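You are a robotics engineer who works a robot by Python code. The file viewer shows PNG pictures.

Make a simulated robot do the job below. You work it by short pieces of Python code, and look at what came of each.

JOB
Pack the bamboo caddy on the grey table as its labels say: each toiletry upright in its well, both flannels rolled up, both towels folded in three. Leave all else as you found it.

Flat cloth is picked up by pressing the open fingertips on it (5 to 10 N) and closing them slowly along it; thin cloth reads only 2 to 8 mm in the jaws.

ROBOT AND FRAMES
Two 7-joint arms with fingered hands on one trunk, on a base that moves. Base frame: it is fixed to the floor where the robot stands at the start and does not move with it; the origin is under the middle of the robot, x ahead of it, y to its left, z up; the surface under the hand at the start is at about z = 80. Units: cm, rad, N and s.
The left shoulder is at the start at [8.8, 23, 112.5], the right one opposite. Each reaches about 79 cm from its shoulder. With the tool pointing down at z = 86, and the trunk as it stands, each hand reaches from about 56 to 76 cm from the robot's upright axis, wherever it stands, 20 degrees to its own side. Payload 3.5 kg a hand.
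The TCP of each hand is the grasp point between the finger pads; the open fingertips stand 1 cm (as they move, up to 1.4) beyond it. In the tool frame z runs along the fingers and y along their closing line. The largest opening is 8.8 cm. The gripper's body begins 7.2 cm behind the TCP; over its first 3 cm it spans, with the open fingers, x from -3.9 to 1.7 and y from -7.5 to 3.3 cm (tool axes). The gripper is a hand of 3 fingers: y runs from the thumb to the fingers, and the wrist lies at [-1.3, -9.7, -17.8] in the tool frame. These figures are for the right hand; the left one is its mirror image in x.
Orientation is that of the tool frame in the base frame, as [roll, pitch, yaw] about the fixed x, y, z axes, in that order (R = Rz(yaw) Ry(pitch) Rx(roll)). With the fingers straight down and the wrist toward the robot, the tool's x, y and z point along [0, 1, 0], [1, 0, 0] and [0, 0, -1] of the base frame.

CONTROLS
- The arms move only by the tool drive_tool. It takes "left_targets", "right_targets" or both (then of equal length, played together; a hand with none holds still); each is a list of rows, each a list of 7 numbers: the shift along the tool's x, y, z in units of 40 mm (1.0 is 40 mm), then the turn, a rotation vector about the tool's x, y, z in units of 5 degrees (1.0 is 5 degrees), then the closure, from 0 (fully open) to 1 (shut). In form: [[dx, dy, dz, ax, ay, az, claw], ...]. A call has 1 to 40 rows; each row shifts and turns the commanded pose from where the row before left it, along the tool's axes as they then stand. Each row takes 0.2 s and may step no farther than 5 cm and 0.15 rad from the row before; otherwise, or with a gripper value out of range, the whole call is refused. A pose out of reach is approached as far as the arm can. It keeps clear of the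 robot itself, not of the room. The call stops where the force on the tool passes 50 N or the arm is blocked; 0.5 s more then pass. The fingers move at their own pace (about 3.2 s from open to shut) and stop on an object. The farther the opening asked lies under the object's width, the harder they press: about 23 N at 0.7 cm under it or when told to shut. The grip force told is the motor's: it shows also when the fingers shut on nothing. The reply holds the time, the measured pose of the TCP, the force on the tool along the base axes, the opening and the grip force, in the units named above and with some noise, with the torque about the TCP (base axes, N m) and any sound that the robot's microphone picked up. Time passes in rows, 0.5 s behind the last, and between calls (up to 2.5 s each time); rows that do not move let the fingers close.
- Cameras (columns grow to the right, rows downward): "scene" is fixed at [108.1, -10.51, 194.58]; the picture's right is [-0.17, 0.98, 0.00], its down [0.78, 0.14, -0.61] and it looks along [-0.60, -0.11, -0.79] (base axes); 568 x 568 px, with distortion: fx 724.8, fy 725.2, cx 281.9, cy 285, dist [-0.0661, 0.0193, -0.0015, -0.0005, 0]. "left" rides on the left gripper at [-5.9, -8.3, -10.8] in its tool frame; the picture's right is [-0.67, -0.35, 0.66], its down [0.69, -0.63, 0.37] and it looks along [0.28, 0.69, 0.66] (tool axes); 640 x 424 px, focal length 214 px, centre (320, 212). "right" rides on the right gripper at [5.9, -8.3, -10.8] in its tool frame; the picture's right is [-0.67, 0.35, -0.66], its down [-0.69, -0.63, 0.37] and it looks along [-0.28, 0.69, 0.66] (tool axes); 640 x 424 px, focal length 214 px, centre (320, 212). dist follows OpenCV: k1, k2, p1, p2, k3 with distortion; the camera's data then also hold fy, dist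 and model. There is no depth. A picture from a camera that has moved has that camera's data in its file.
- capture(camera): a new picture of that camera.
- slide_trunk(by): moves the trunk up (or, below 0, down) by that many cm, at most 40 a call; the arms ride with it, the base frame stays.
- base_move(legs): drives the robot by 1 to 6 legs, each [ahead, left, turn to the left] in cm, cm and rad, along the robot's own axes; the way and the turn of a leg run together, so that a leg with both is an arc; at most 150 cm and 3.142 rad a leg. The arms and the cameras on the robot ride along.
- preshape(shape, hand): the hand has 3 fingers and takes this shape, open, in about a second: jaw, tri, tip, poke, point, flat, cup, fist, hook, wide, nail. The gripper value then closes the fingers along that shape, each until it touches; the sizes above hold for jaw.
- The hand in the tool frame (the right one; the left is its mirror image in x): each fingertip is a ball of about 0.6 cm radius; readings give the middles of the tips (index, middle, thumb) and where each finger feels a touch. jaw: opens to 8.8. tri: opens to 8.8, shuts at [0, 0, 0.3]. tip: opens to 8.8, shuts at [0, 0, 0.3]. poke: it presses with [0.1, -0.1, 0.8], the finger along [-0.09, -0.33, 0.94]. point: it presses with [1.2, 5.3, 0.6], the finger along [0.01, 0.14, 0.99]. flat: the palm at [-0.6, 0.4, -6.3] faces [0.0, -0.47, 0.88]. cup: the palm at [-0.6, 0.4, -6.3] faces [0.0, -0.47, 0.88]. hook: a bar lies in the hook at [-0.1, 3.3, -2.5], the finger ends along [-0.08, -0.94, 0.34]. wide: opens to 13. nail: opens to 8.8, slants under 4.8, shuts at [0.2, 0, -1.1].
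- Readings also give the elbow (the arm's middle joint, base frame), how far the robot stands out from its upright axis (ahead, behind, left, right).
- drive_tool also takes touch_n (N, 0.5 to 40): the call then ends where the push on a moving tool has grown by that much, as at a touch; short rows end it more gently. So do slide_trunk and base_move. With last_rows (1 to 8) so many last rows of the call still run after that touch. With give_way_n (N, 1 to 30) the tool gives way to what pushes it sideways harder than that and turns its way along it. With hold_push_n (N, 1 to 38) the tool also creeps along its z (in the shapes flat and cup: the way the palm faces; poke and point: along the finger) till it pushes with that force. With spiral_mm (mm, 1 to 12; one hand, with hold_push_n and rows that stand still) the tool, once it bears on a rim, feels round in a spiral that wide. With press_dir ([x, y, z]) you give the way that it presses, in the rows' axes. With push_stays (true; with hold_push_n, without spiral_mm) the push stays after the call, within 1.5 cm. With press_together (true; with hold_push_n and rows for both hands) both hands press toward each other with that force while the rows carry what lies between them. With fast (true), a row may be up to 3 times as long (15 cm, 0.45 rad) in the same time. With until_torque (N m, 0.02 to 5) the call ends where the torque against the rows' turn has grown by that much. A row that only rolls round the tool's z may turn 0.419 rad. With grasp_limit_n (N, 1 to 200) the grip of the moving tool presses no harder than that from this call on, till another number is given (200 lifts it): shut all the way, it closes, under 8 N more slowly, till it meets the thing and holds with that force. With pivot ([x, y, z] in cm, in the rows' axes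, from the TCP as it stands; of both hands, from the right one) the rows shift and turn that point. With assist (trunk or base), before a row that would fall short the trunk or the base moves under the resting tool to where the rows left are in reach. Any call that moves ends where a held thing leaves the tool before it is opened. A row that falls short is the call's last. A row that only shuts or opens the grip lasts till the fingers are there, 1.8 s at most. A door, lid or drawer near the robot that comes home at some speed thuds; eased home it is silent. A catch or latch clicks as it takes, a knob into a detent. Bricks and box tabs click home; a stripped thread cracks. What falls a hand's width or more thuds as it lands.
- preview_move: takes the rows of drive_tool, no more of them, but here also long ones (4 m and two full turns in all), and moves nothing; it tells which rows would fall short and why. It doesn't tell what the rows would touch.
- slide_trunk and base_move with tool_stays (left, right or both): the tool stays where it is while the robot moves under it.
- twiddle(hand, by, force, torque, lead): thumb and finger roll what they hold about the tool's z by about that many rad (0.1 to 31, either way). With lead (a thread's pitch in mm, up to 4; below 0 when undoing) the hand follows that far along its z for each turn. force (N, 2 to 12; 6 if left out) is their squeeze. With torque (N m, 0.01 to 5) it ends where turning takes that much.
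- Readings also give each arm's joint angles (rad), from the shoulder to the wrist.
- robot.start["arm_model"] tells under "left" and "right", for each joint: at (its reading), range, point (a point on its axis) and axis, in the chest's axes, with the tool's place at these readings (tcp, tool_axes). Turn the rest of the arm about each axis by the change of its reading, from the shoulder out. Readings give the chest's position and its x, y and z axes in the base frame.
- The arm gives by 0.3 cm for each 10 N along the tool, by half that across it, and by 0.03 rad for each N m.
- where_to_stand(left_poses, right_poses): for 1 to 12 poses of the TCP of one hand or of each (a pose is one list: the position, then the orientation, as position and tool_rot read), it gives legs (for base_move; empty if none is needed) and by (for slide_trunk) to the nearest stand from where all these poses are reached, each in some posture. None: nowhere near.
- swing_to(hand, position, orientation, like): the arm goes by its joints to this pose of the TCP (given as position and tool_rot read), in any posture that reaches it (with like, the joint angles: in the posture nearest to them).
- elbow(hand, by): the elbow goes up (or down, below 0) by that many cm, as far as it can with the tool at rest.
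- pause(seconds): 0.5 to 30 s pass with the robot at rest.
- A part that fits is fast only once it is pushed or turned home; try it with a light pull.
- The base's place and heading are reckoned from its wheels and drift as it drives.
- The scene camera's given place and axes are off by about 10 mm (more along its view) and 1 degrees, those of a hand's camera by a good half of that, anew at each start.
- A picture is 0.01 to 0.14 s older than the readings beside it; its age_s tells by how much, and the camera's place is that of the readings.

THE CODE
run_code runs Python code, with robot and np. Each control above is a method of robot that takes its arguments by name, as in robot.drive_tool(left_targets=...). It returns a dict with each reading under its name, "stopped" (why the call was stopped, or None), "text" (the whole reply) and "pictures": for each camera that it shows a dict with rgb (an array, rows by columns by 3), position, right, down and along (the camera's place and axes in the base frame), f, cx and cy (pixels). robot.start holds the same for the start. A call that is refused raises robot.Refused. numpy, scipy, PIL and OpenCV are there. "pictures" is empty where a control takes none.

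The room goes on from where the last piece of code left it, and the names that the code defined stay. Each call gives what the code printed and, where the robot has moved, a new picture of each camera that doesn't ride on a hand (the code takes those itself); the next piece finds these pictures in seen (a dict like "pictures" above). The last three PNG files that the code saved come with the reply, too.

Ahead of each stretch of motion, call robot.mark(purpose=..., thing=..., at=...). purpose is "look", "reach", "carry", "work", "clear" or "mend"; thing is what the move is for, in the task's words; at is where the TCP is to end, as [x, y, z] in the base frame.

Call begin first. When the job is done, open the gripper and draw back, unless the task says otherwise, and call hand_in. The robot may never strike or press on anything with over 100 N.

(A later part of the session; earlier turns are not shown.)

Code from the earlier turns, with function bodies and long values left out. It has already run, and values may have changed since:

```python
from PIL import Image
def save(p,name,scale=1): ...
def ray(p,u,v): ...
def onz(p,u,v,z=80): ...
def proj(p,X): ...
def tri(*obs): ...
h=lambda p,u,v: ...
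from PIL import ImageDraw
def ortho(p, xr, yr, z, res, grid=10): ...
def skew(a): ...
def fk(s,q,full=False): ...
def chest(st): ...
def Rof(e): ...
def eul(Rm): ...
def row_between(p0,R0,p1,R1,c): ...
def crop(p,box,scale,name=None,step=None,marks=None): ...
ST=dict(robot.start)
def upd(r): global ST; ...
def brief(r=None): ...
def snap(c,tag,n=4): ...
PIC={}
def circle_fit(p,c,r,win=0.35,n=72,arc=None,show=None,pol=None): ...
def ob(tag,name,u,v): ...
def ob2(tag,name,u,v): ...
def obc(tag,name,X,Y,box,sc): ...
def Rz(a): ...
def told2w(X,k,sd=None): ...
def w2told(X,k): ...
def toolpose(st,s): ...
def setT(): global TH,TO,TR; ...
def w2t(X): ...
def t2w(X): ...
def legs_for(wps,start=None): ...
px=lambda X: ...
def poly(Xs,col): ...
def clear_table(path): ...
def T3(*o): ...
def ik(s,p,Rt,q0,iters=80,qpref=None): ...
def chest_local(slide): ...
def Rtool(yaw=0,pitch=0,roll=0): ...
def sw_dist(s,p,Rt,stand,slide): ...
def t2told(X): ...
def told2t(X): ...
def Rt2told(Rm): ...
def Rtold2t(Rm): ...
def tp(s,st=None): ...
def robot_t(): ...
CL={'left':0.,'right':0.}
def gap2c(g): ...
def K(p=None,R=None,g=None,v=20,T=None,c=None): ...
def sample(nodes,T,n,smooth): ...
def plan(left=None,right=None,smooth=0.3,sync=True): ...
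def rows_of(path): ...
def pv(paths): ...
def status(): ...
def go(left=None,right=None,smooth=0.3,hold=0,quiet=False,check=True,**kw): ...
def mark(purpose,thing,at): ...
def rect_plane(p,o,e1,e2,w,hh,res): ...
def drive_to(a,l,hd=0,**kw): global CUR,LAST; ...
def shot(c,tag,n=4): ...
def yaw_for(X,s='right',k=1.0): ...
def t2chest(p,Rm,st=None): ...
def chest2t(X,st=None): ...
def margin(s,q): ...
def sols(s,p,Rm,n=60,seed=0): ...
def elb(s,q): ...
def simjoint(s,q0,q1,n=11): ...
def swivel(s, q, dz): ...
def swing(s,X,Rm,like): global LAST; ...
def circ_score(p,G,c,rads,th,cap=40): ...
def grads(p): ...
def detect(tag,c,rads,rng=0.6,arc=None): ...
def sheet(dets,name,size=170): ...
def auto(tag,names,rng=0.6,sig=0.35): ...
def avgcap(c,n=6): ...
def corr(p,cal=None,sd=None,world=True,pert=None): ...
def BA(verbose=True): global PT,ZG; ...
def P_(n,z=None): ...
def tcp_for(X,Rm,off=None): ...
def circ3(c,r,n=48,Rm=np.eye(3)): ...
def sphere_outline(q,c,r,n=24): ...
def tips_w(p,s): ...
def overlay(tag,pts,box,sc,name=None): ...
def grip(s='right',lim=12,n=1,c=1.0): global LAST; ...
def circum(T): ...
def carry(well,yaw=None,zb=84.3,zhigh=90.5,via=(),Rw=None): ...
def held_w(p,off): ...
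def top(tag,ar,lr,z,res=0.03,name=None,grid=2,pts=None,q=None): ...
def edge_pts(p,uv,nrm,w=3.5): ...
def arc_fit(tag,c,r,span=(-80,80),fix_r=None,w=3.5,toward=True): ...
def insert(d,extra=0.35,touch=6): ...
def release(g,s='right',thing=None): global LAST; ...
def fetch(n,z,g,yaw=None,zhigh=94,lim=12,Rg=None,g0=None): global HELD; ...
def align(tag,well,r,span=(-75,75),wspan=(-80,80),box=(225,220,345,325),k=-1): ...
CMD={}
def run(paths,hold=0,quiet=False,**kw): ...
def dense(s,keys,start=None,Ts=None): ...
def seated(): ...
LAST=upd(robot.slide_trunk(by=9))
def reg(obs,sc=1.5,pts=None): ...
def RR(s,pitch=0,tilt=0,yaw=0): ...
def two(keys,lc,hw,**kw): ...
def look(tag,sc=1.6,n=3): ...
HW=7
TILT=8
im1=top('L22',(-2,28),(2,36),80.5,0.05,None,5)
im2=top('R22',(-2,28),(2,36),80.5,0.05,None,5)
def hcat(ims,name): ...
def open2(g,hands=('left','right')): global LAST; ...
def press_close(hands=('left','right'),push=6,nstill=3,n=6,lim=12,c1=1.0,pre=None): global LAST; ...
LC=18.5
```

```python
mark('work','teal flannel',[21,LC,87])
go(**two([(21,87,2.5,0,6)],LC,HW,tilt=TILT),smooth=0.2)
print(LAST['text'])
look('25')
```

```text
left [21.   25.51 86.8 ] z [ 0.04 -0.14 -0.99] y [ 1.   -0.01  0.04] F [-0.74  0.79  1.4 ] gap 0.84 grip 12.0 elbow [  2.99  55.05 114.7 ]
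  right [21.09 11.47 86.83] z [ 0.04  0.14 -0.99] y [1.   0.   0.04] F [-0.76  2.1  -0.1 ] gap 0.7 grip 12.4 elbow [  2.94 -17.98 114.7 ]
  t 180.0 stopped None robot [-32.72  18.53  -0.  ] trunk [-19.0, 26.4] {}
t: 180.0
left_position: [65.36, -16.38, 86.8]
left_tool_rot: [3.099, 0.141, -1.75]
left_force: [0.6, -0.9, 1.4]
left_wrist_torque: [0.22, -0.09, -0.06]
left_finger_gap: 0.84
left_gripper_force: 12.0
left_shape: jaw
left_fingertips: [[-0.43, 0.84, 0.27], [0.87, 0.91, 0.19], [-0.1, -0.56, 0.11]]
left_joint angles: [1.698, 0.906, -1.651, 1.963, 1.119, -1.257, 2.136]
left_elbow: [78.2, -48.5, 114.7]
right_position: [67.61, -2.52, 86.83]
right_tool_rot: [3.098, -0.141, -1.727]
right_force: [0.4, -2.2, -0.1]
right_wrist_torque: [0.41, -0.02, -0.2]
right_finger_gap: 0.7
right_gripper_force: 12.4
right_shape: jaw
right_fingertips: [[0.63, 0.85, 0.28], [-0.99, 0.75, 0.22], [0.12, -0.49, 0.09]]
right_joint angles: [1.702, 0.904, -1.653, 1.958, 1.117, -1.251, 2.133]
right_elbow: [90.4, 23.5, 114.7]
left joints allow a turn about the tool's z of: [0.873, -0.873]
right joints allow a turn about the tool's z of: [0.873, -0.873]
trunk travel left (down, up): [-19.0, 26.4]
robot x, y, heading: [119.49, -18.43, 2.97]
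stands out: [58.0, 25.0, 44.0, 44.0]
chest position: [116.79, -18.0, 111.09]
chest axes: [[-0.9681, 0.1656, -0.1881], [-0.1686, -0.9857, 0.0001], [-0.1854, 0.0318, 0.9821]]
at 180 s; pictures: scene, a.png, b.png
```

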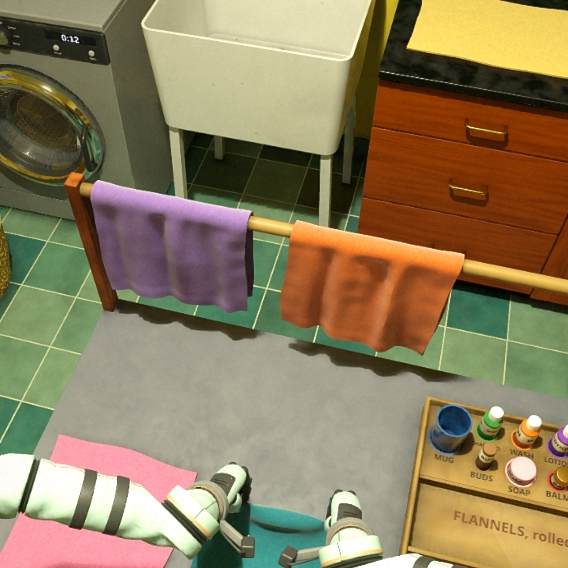

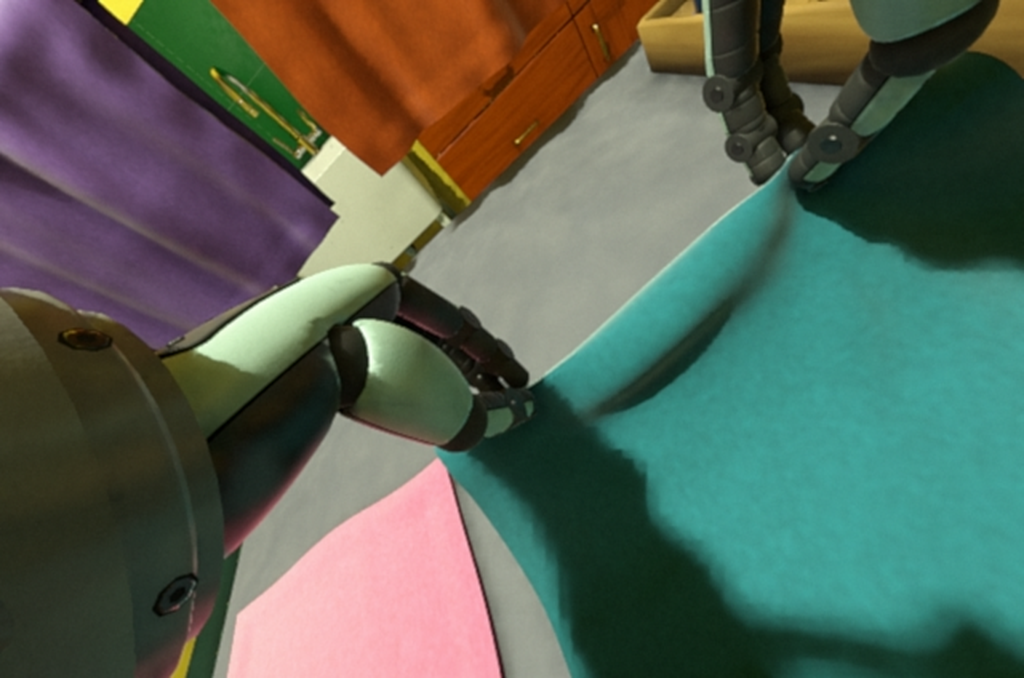

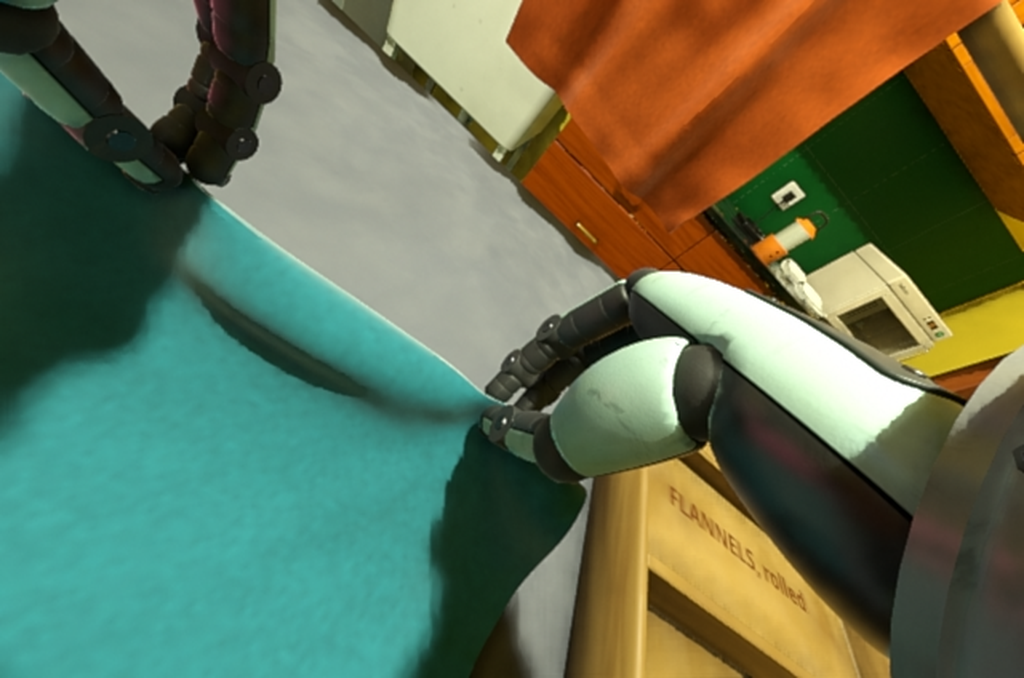

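```python
mark('work','teal flannel',[39,LC,104])
go(**two([(20,97,2.5,0,14),(25,104.8,2.5,0,16),(38,104.8,0,0,14)],LC,HW,tilt=TILT),smooth=0.5,hold=2)
look('26')
```

```text
left [ 37.97  25.46 104.85] z [-0.   -0.13 -0.99] y [ 1.  0. -0.] F [-3.29 -0.35  0.  ] gap 0.84 grip 12.0 elbow [  4.79  46.23 120.1 ]
  right [ 38.03  11.43 104.76] z [ 0.    0.14 -0.99] y [ 1.   -0.01  0.  ] F [-1.44  2.5   1.1 ] gap 0.7 grip 12.0 elbow [  4.72  -9.26 120.1 ]
  t 183.5 stopped None robot [-32.72  18.53  -0.  ] trunk [-19.0, 26.4] {'left_mean force': [2.91, -0.31, 0.14], 'right_mean force': [0.92, -2.14, 1.35]}
at 185 s; pictures: scene, a.png, b.png
```

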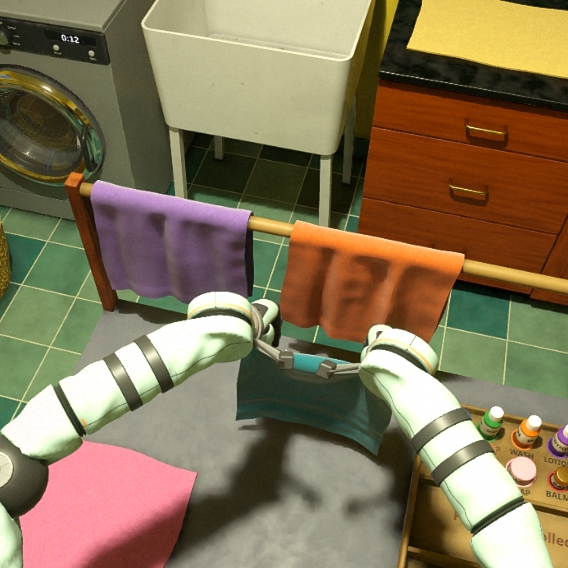

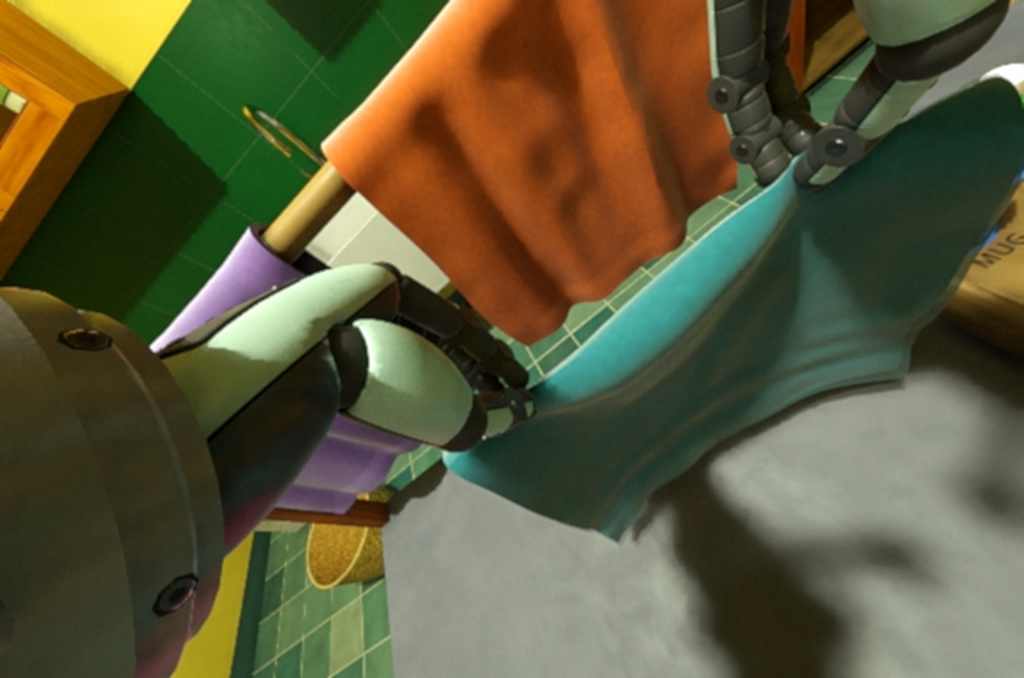

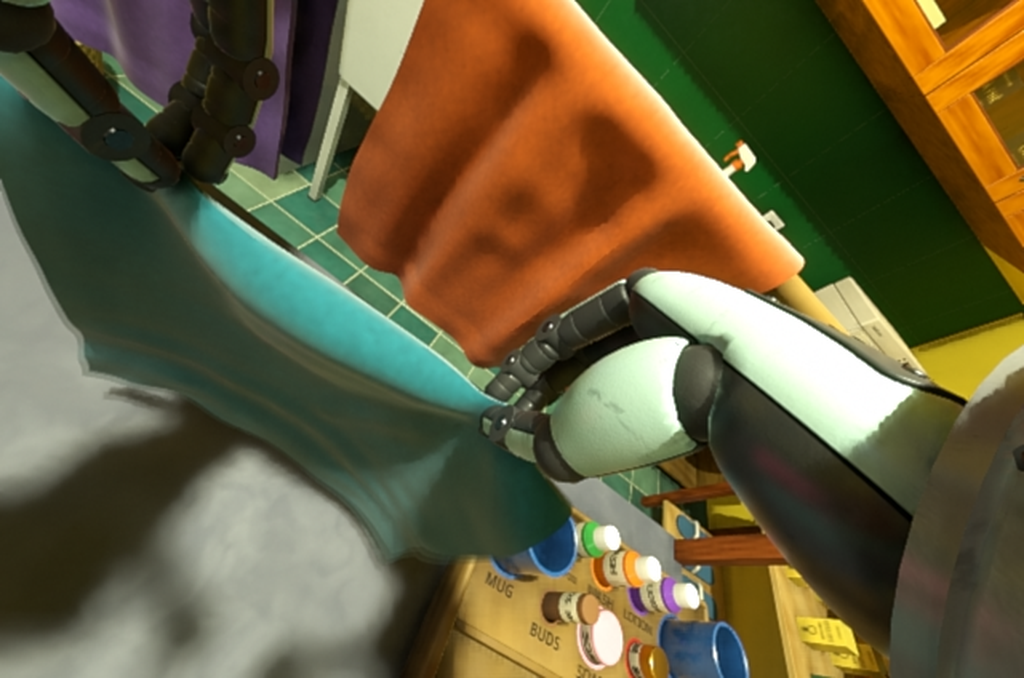

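```python
def tq(*o,sc=1.6):
    X,e=tri(*[(corr(PIC[t]),(u+.5)/(1 if t[0]=='S' else sc)-.5,(v+.5)/(1 if t[0]=='S' else sc)-.5) for t,u,v in o]);return w2t(X),e
print('left bottom',tq(('L26',618,543),('R26',84,374),('S26',236,418)))
print('right bottom',tq(('L26',903,378),('R26',388,565),('S26',377,453)))
def front(tag,a,lr,zr,res=0.05):
    q=corr(PIC[tag]);im=rect_plane(q,[a,lr[1],zr[1]],[0,-1,0],[0,0,-1],lr[1]-lr[0],zr[1]-zr[0],res);d=ImageDraw.Draw(im,'RGBA')
    for z in range(int(np.ceil(zr[0]/5)*5),int(zr[1])+1,5): y=(zr[1]-z)/res;d.line([(0,y),(im.width,y)],fill=(255,255,255,45));d.text((1,y),'%g'%z,fill=(255,255,0,255))
    for l in range(int(np.ceil(lr[0]/5)*5),int(lr[1])+1,5): x=(lr[1]-l)/res;d.line([(x,0),(x,im.height)],fill=(255,255,255,45));d.text((x+1,1),'%g'%l,fill=(255,255,0,255))
    return im
crop(PIC['S26'],(200,290,420,480),5,'a.png',20)
```

```text
left bottom (array([35.09, 30.43, 84.69]), [0.16, 0.13, 0.13])
right bottom (array([34.61,  6.96, 84.69]), [0.59, 0.17, 0.48])
at 185 s; pictures: a.png
```

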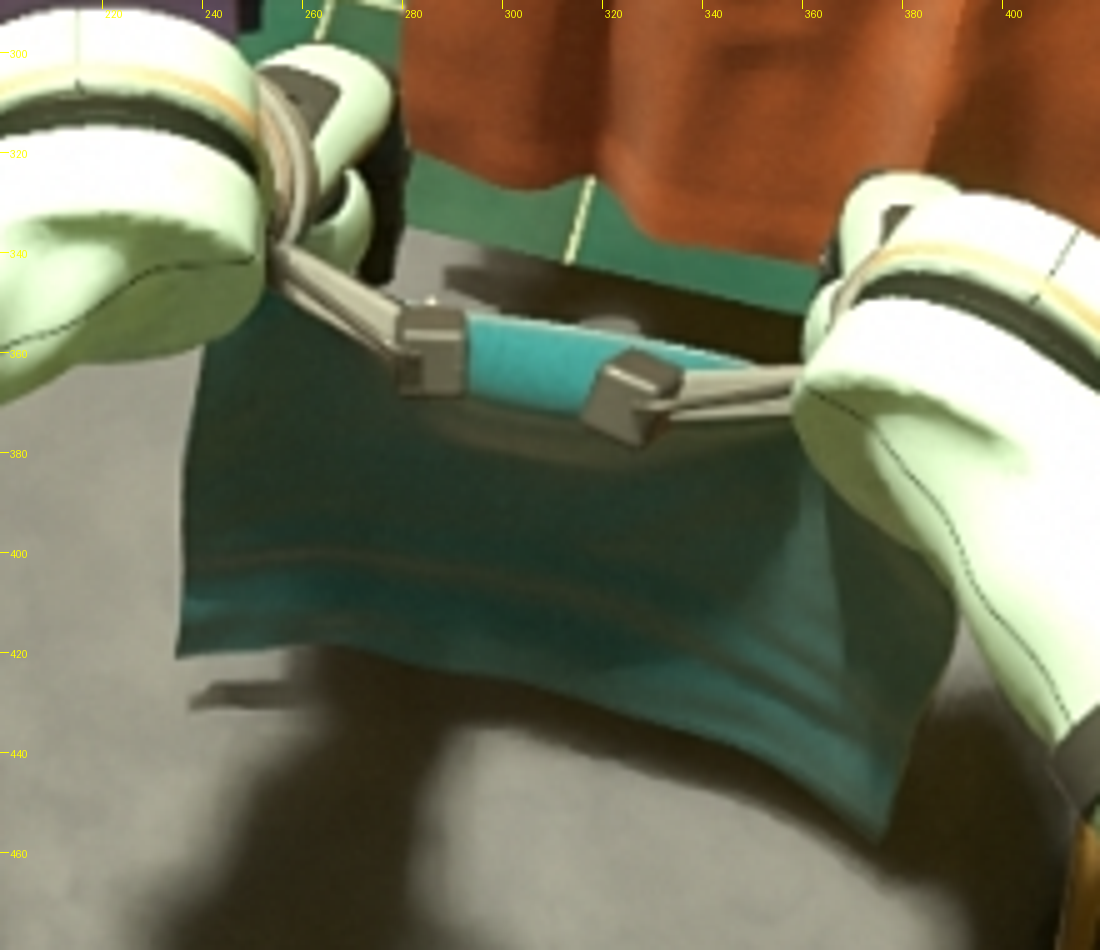

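```python
mark('work','teal flannel',[20,LC,86])
go(**two([(40.8,101.6,6,0,10),(40.3,100.0,6,0,8),(35,98.2,3,0,10),(29,93.8,-5,0,12),(20.5,86.5,-22,0,10)],LC,HW,tilt=TILT),smooth=0.3,hold=1)
look('27')
```

```text
left [20.56 25.47 86.42] z [-0.36 -0.15 -0.92] y [ 0.93 -0.   -0.37] F [ 1.04 -0.74  2.  ] gap 0.81 grip 12.2 elbow [  3.85  52.96 115.4 ]
  right [20.46 11.48 86.45] z [-0.37  0.14 -0.92] y [ 0.93  0.01 -0.37] F [-0.15  1.5   2.4 ] gap 0.7 grip 12.6 elbow [  3.71 -15.92 115.4 ]
  t 188.9 stopped None robot [-32.72  18.52  -0.  ] trunk [-19.0, 26.4] {}
at 189 s; pictures: scene, a.png, b.png
```

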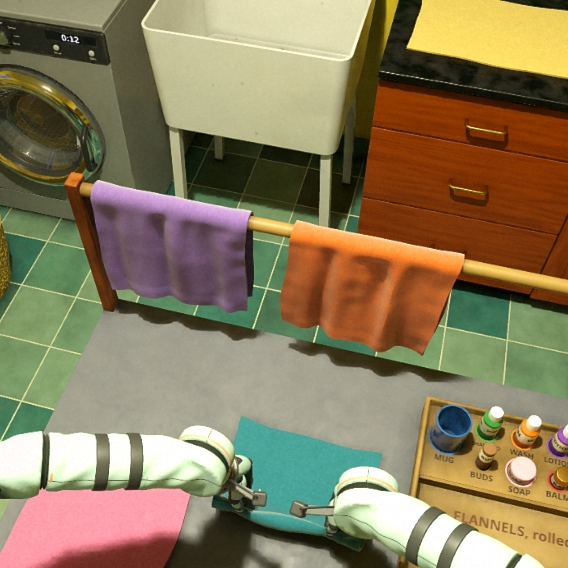

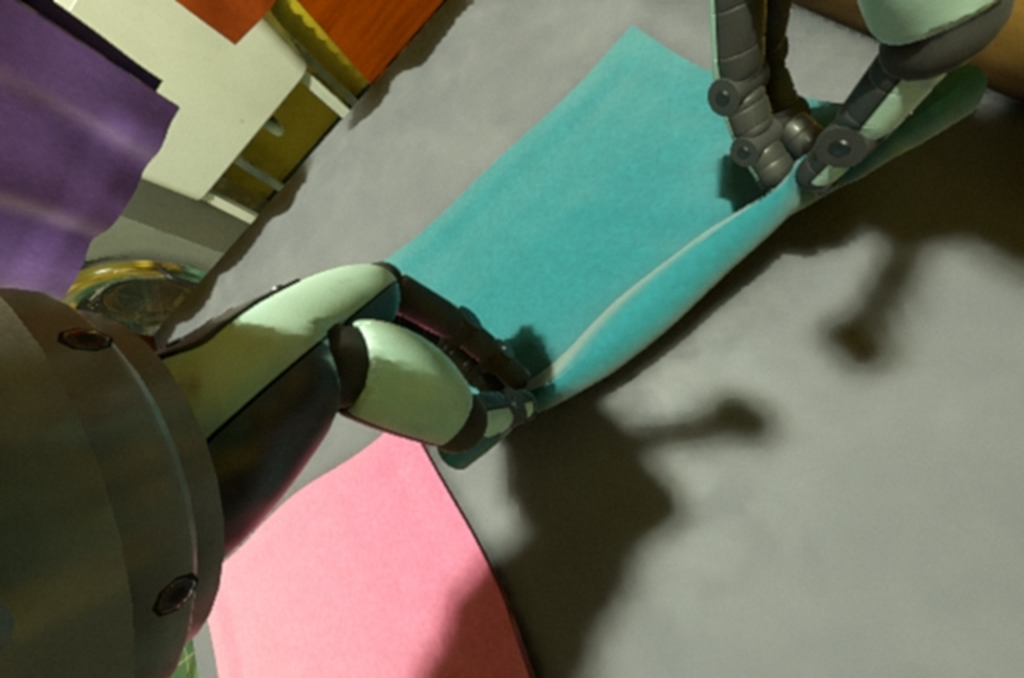

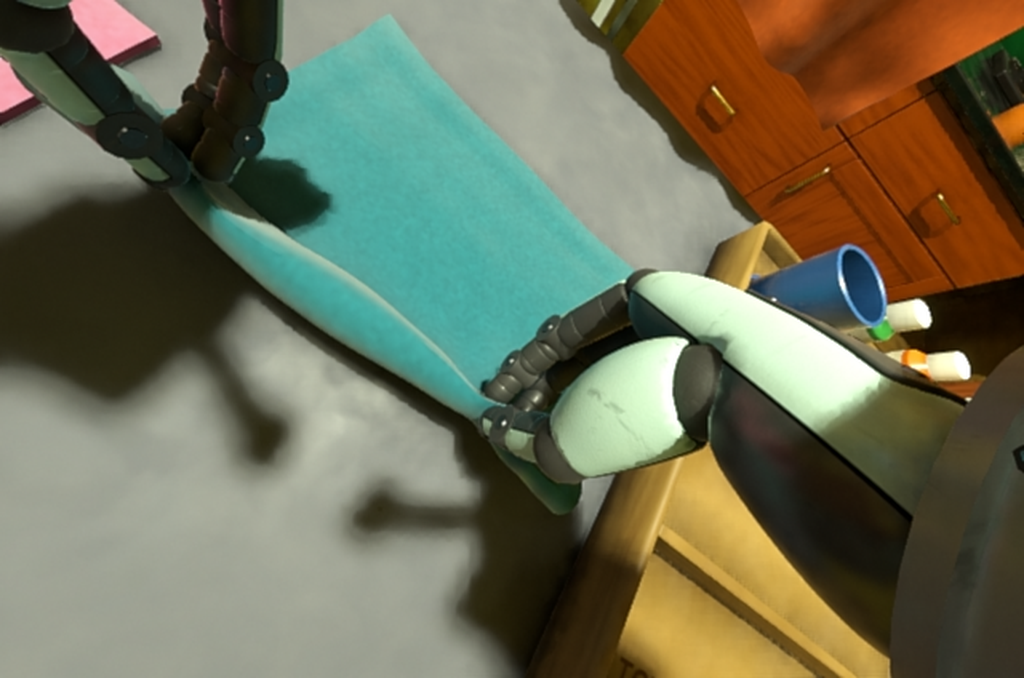

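```python
crop(PIC['L27'],(250,0,640,330),3,'a.png',20);crop(PIC['R27'],(0,0,390,360),3,'b.png',20)
hcat([top('L27',(12,42),(2,36),80.5,0.07,None,5),top('R27',(12,42),(2,36),80.5,0.07,None,5),top('S27',(12,42),(2,36),80.5,0.07,None,5)],'c.png')
print(w2t(corr(PIC['L27'])['position']),w2t(corr(PIC['R27'])['position']))
```

```text
[ 16.81  21.06 100.51] [17.37 15.86 99.54]
at 189 s; pictures: a.png, b.png, c.png
```

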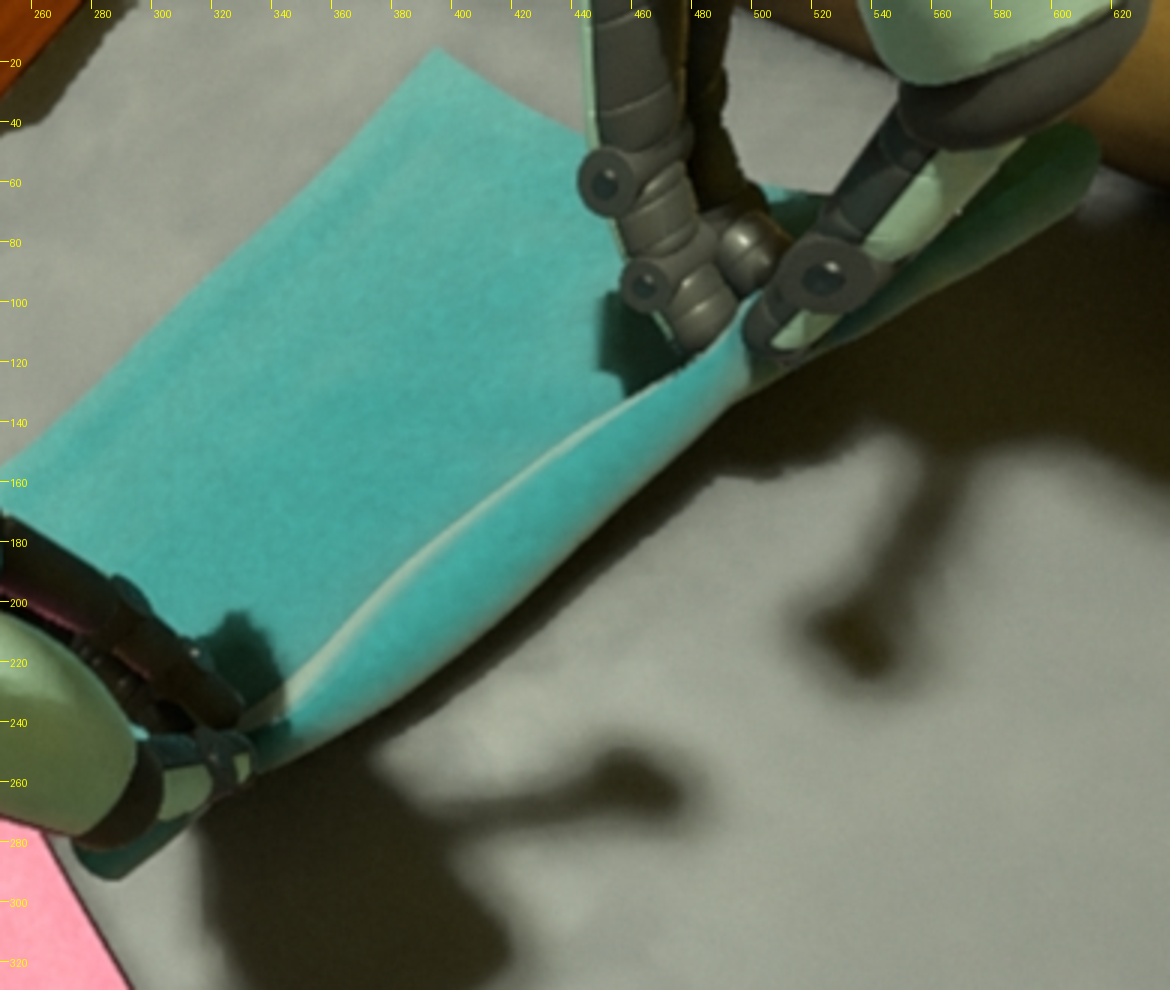

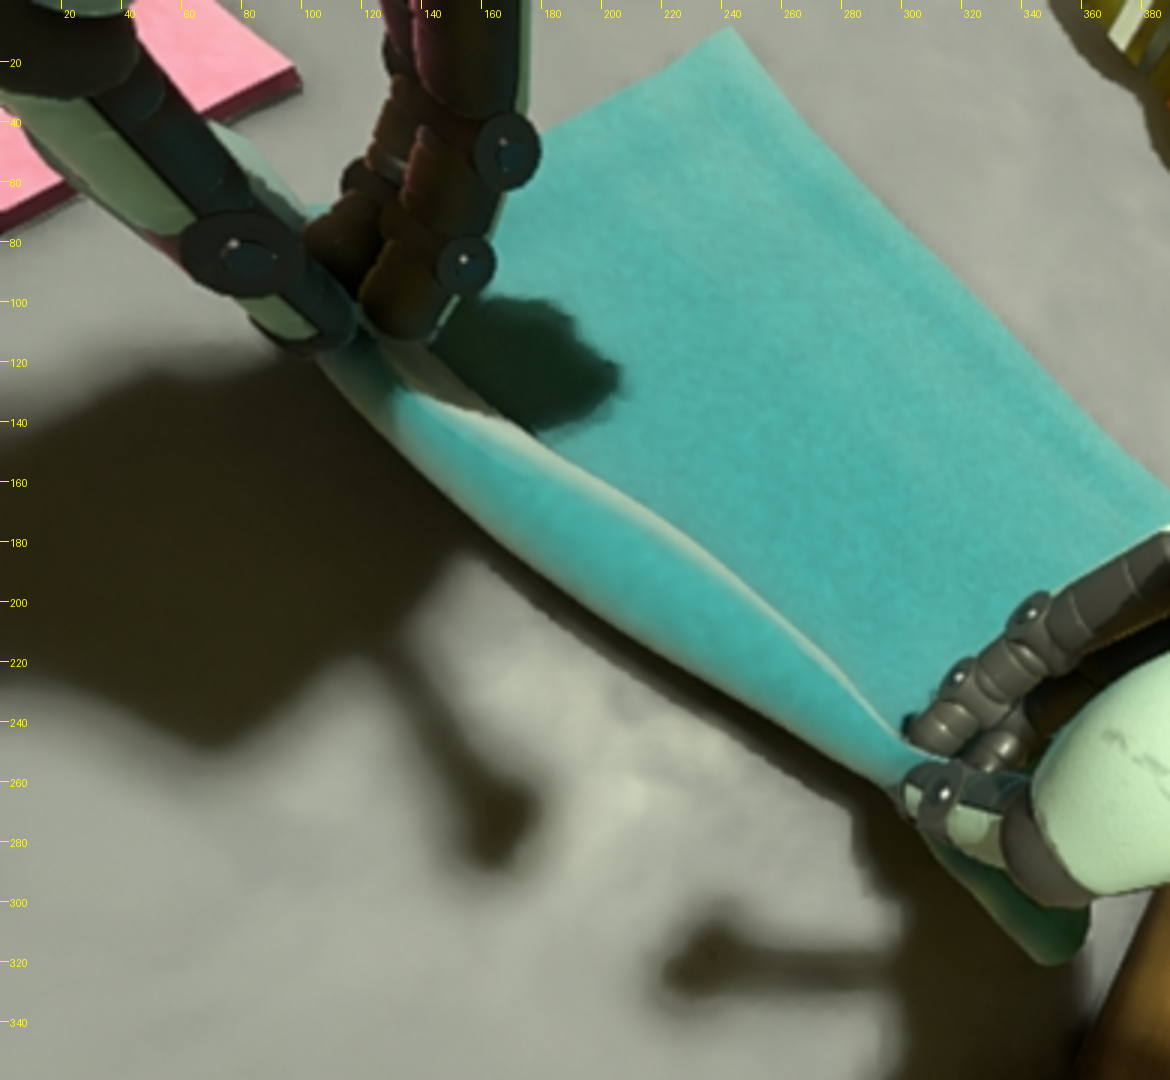

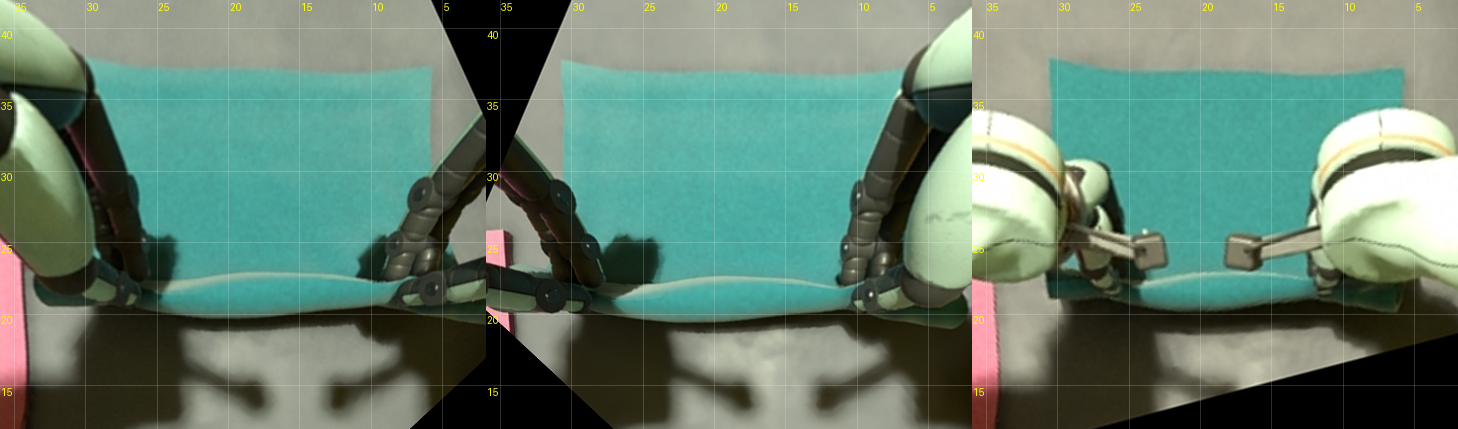

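```python
mark('work','teal flannel',[21.9,LC,82.6])
go(**two([(19.6,84.2,-27,0,4),(20.0,83.3,-34,0,3),(22.0,82.6,-42,0,3)],LC,HW,tilt=TILT),smooth=0.2,hold=1)
look('28')
def tops(tag,ar,lr,z=80.5,res=0.07,name='c.png',cams='LRS'): hcat([top(c+tag,ar,lr,z,res,None,5) for c in cams],name)
crop(PIC['L28'],(250,0,640,330),3,'a.png',20);crop(PIC['R28'],(0,0,390,360),3,'b.png',20);tops('28',(12,42),(2,36),81.5)
```

```text
left [22.01 25.53 82.55] z [-0.66 -0.13 -0.74] y [ 0.74 -0.   -0.67] F [ 2.19 -2.17  2.9 ] gap 0.81 grip 11.8 elbow [  5.46  47.66 110.6 ]
  right [22.01 11.53 82.61] z [-0.67  0.14 -0.73] y [ 0.74  0.   -0.67] F [-0.87  0.97  2.9 ] gap 0.67 grip 11.9 elbow [  5.43 -10.46 110.5 ]
  t 191.6 stopped None robot [-32.72  18.52  -0.  ] trunk [-19.0, 26.4] {}
at 192 s; pictures: scene, a.png, b.png, c.png
```

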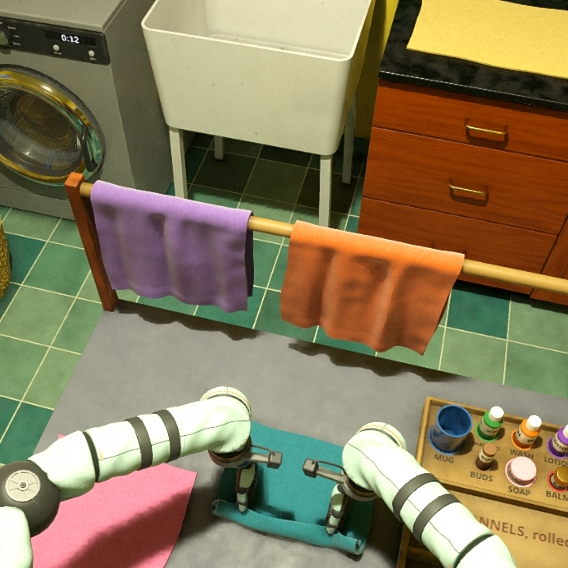

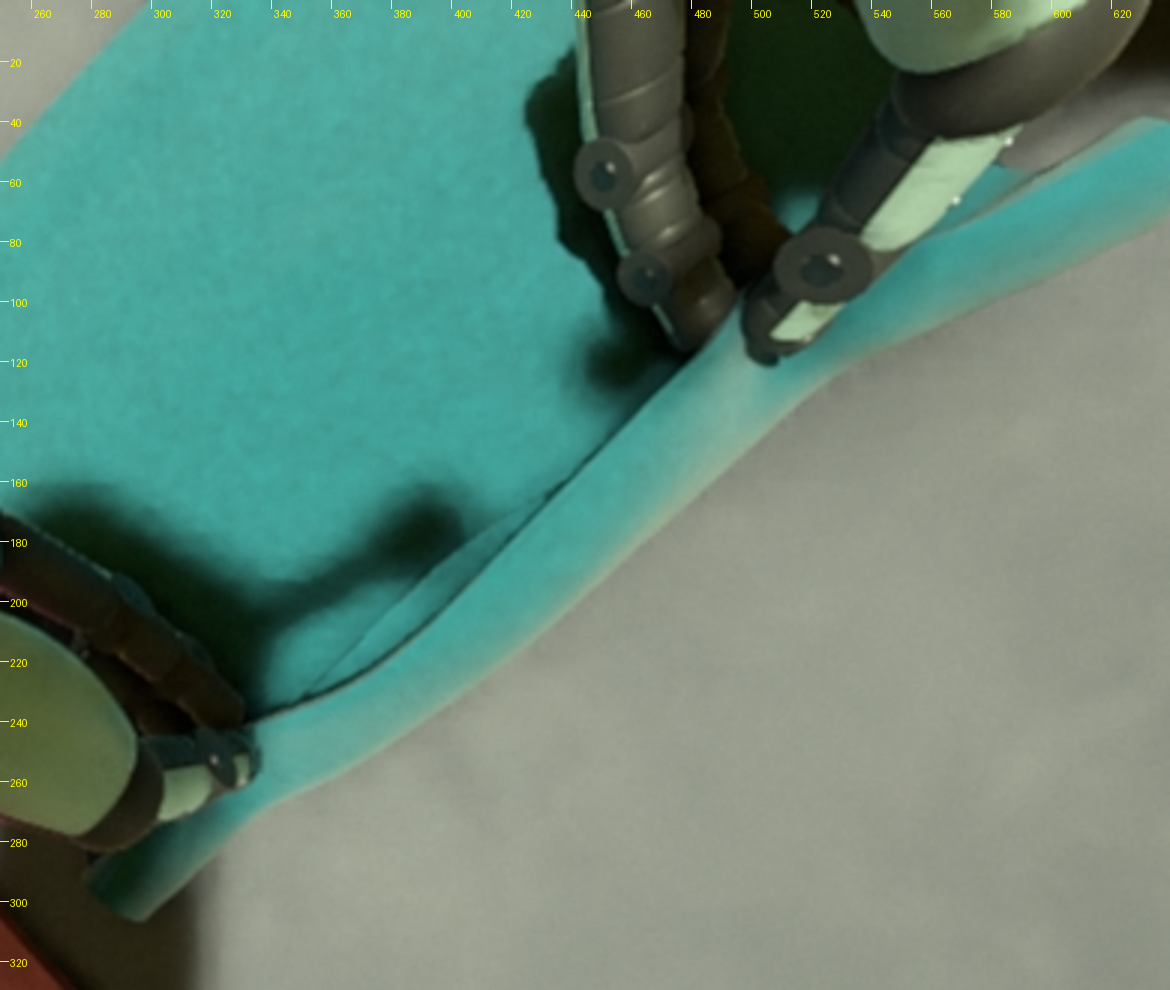

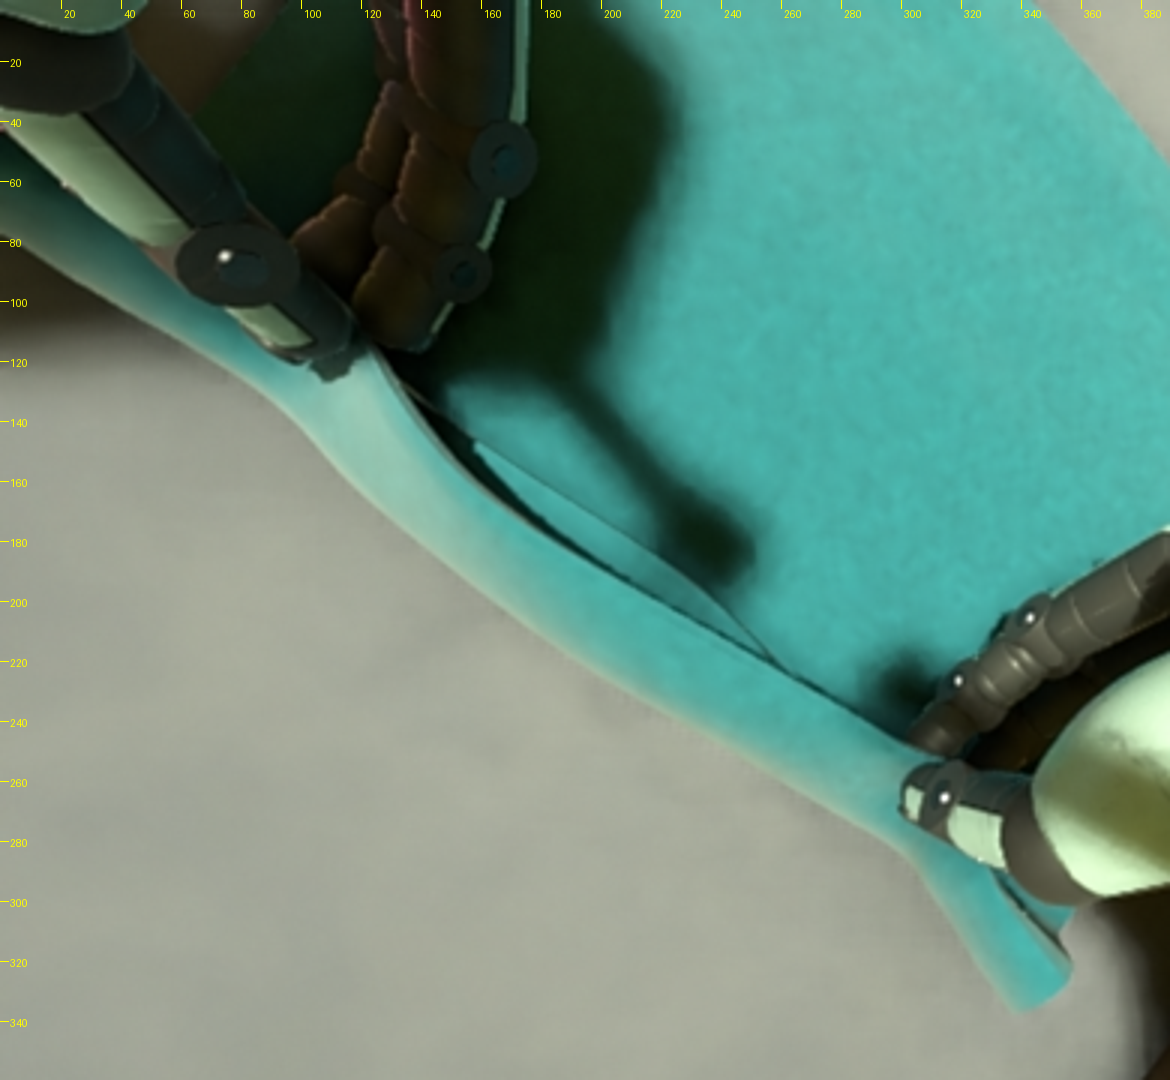

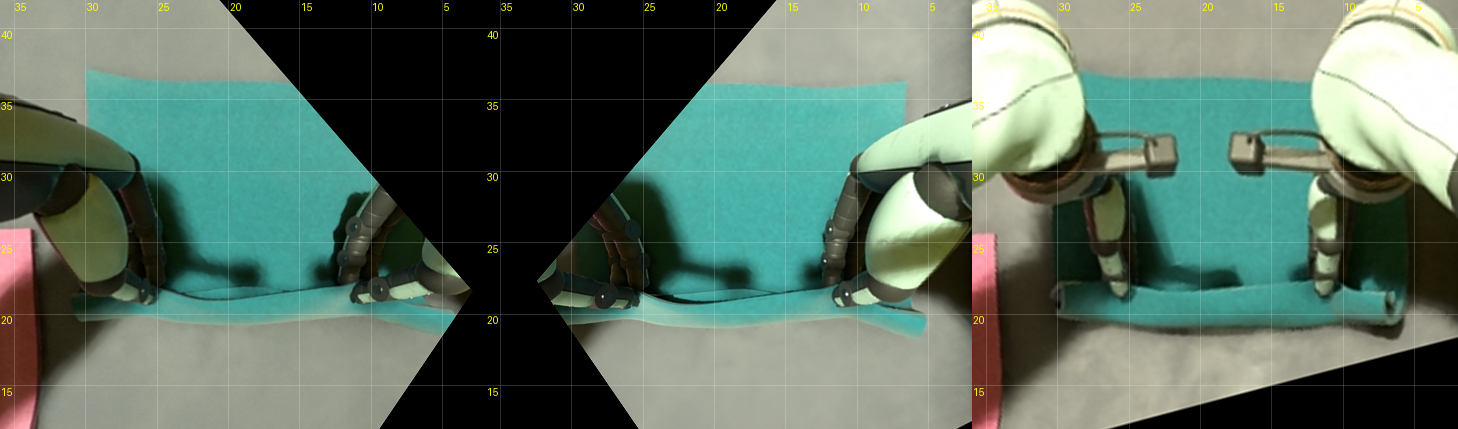

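```python
def shape(sh,hands=('left','right')):
    global LAST
    for s in hands: LAST=upd(robot.preshape(shape=sh,hand=s));CL[s]=0.
mark('clear','teal flannel',[14,LC,86])
go(**two([(22.1,82.75,-42,2.0,0.4),(23.2,85,-38,2.0,6),(13,85.5,15,4,14)],LC,HW,tilt=TILT),smooth=0.3,quiet=True)
shape('flat');status();print(ST['left_fingertips'],ST['right_fingertips'])
look('29');tops('29',(12,42),(2,36),81.5)
```

```text
left [13.05 25.49 85.5 ] z [ 0.25 -0.14 -0.96] y [0.97 0.   0.25] F [ 2.25 -0.74  0.7 ] gap 8.06 grip 0.0 elbow [  3.4   54.41 113.1 ]
  right [12.98 11.48 85.53] z [ 0.26  0.14 -0.96] y [ 0.97 -0.    0.26] F [-0.03  0.2   1.4 ] gap 8.06 grip 0.1 elbow [  3.26 -17.42 113.3 ]
  t 197.4 stopped None robot [-32.72  18.52  -0.  ] trunk [-19.0, 26.4] {}
[[-1.0, 8.02, -1.93], [0.89, 8.86, -1.64], [-3.38, 4.67, -3.9]] [[0.91, 7.52, -1.61], [-0.96, 8.39, -1.13], [3.81, 4.29, -3.88]]
at 197 s; pictures: scene, a.png, b.png, c.png
```

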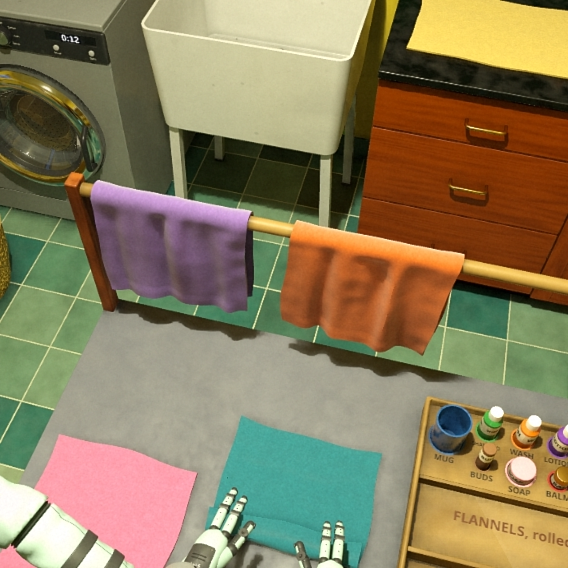

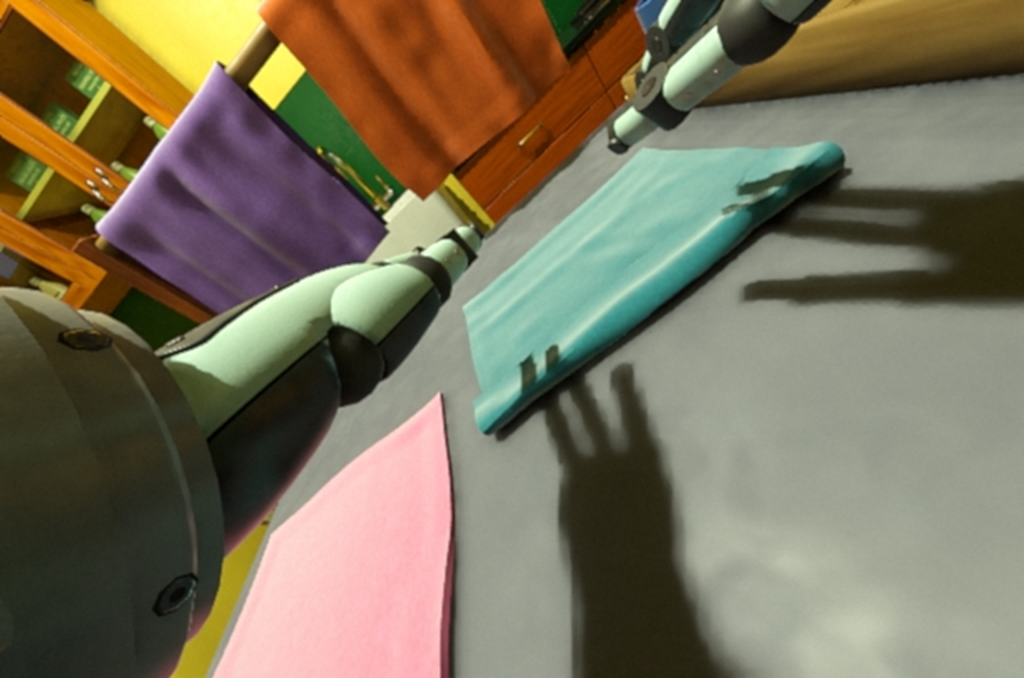

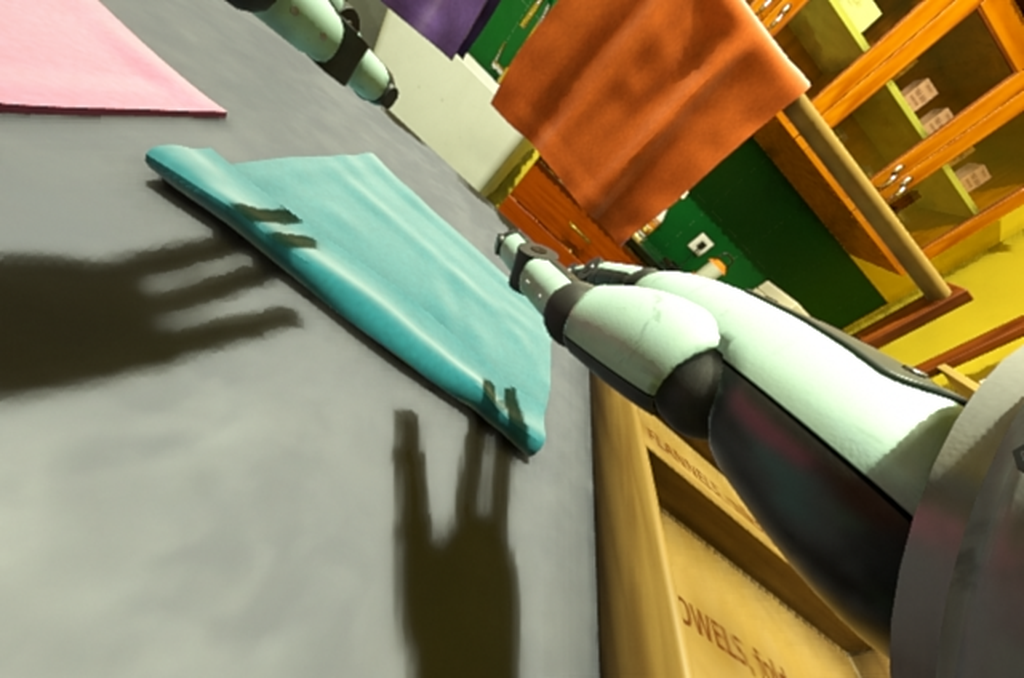

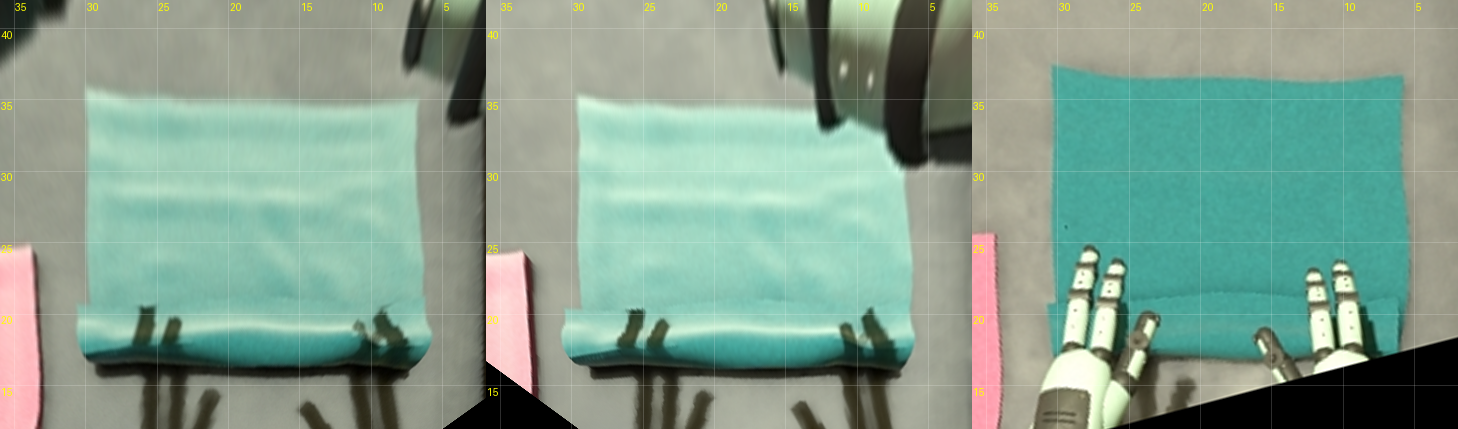

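```python
print('flap edge',tq(('L29',477,398),('R29',213,150)))
shape('jaw')
mark('work','teal flannel',[17.4,LC,81.5])
go(**two([(16,86,8,2.6,3),(17.4,84.5,3,2.6,3),(17.4,82.0,3,2.6,3)],LC-0.2,HW,tilt=TILT),smooth=0.3,quiet=True)
print(ST['left_finger_gap'],ST['right_finger_gap'])
press_close(nstill=5,n=5)
print(ST['left_fingertips'],ST['right_fingertips'])
look('30')
crop(PIC['L30'],(250,0,640,330),3,'a.png',20);crop(PIC['R30'],(0,0,390,360),3,'b.png',20);tops('30',(12,42),(2,36),81.5)
```

```text
flap edge (array([19.67, 29.73, 82.08]), [0.04, 0.04])
2.63 2.46
  left [17.41 25.18 81.35] z [ 0.05 -0.14 -0.99] y [ 1.   -0.    0.06] F [ 0.3  -0.56  5.5 ] gap 0.95 grip 12.0 elbow [  3.68  53.95 112.4 ]
  right [17.42 11.43 81.38] z [ 0.06  0.13 -0.99] y [ 1.   -0.    0.06] F [-0.68  1.    4.5 ] gap 0.81 grip 12.3 elbow [  3.49 -16.97 112.8 ]
  t 206.9 stopped None robot [-32.72  18.53  -0.  ] trunk [-19.0, 26.4] {'left_mean force': [-0.52, 1.11, 4.5], 'right_mean force': [-0.17, -0.56, 4.13]}
[[-0.5, 0.7, 0.2], [0.84, 0.78, 0.1], [-0.01, -0.59, 0.15]] [[0.54, 0.62, 0.19], [-0.94, 0.8, 0.06], [0.12, -0.72, 0.07]]
at 207 s; pictures: scene, a.png, b.png, c.png
```

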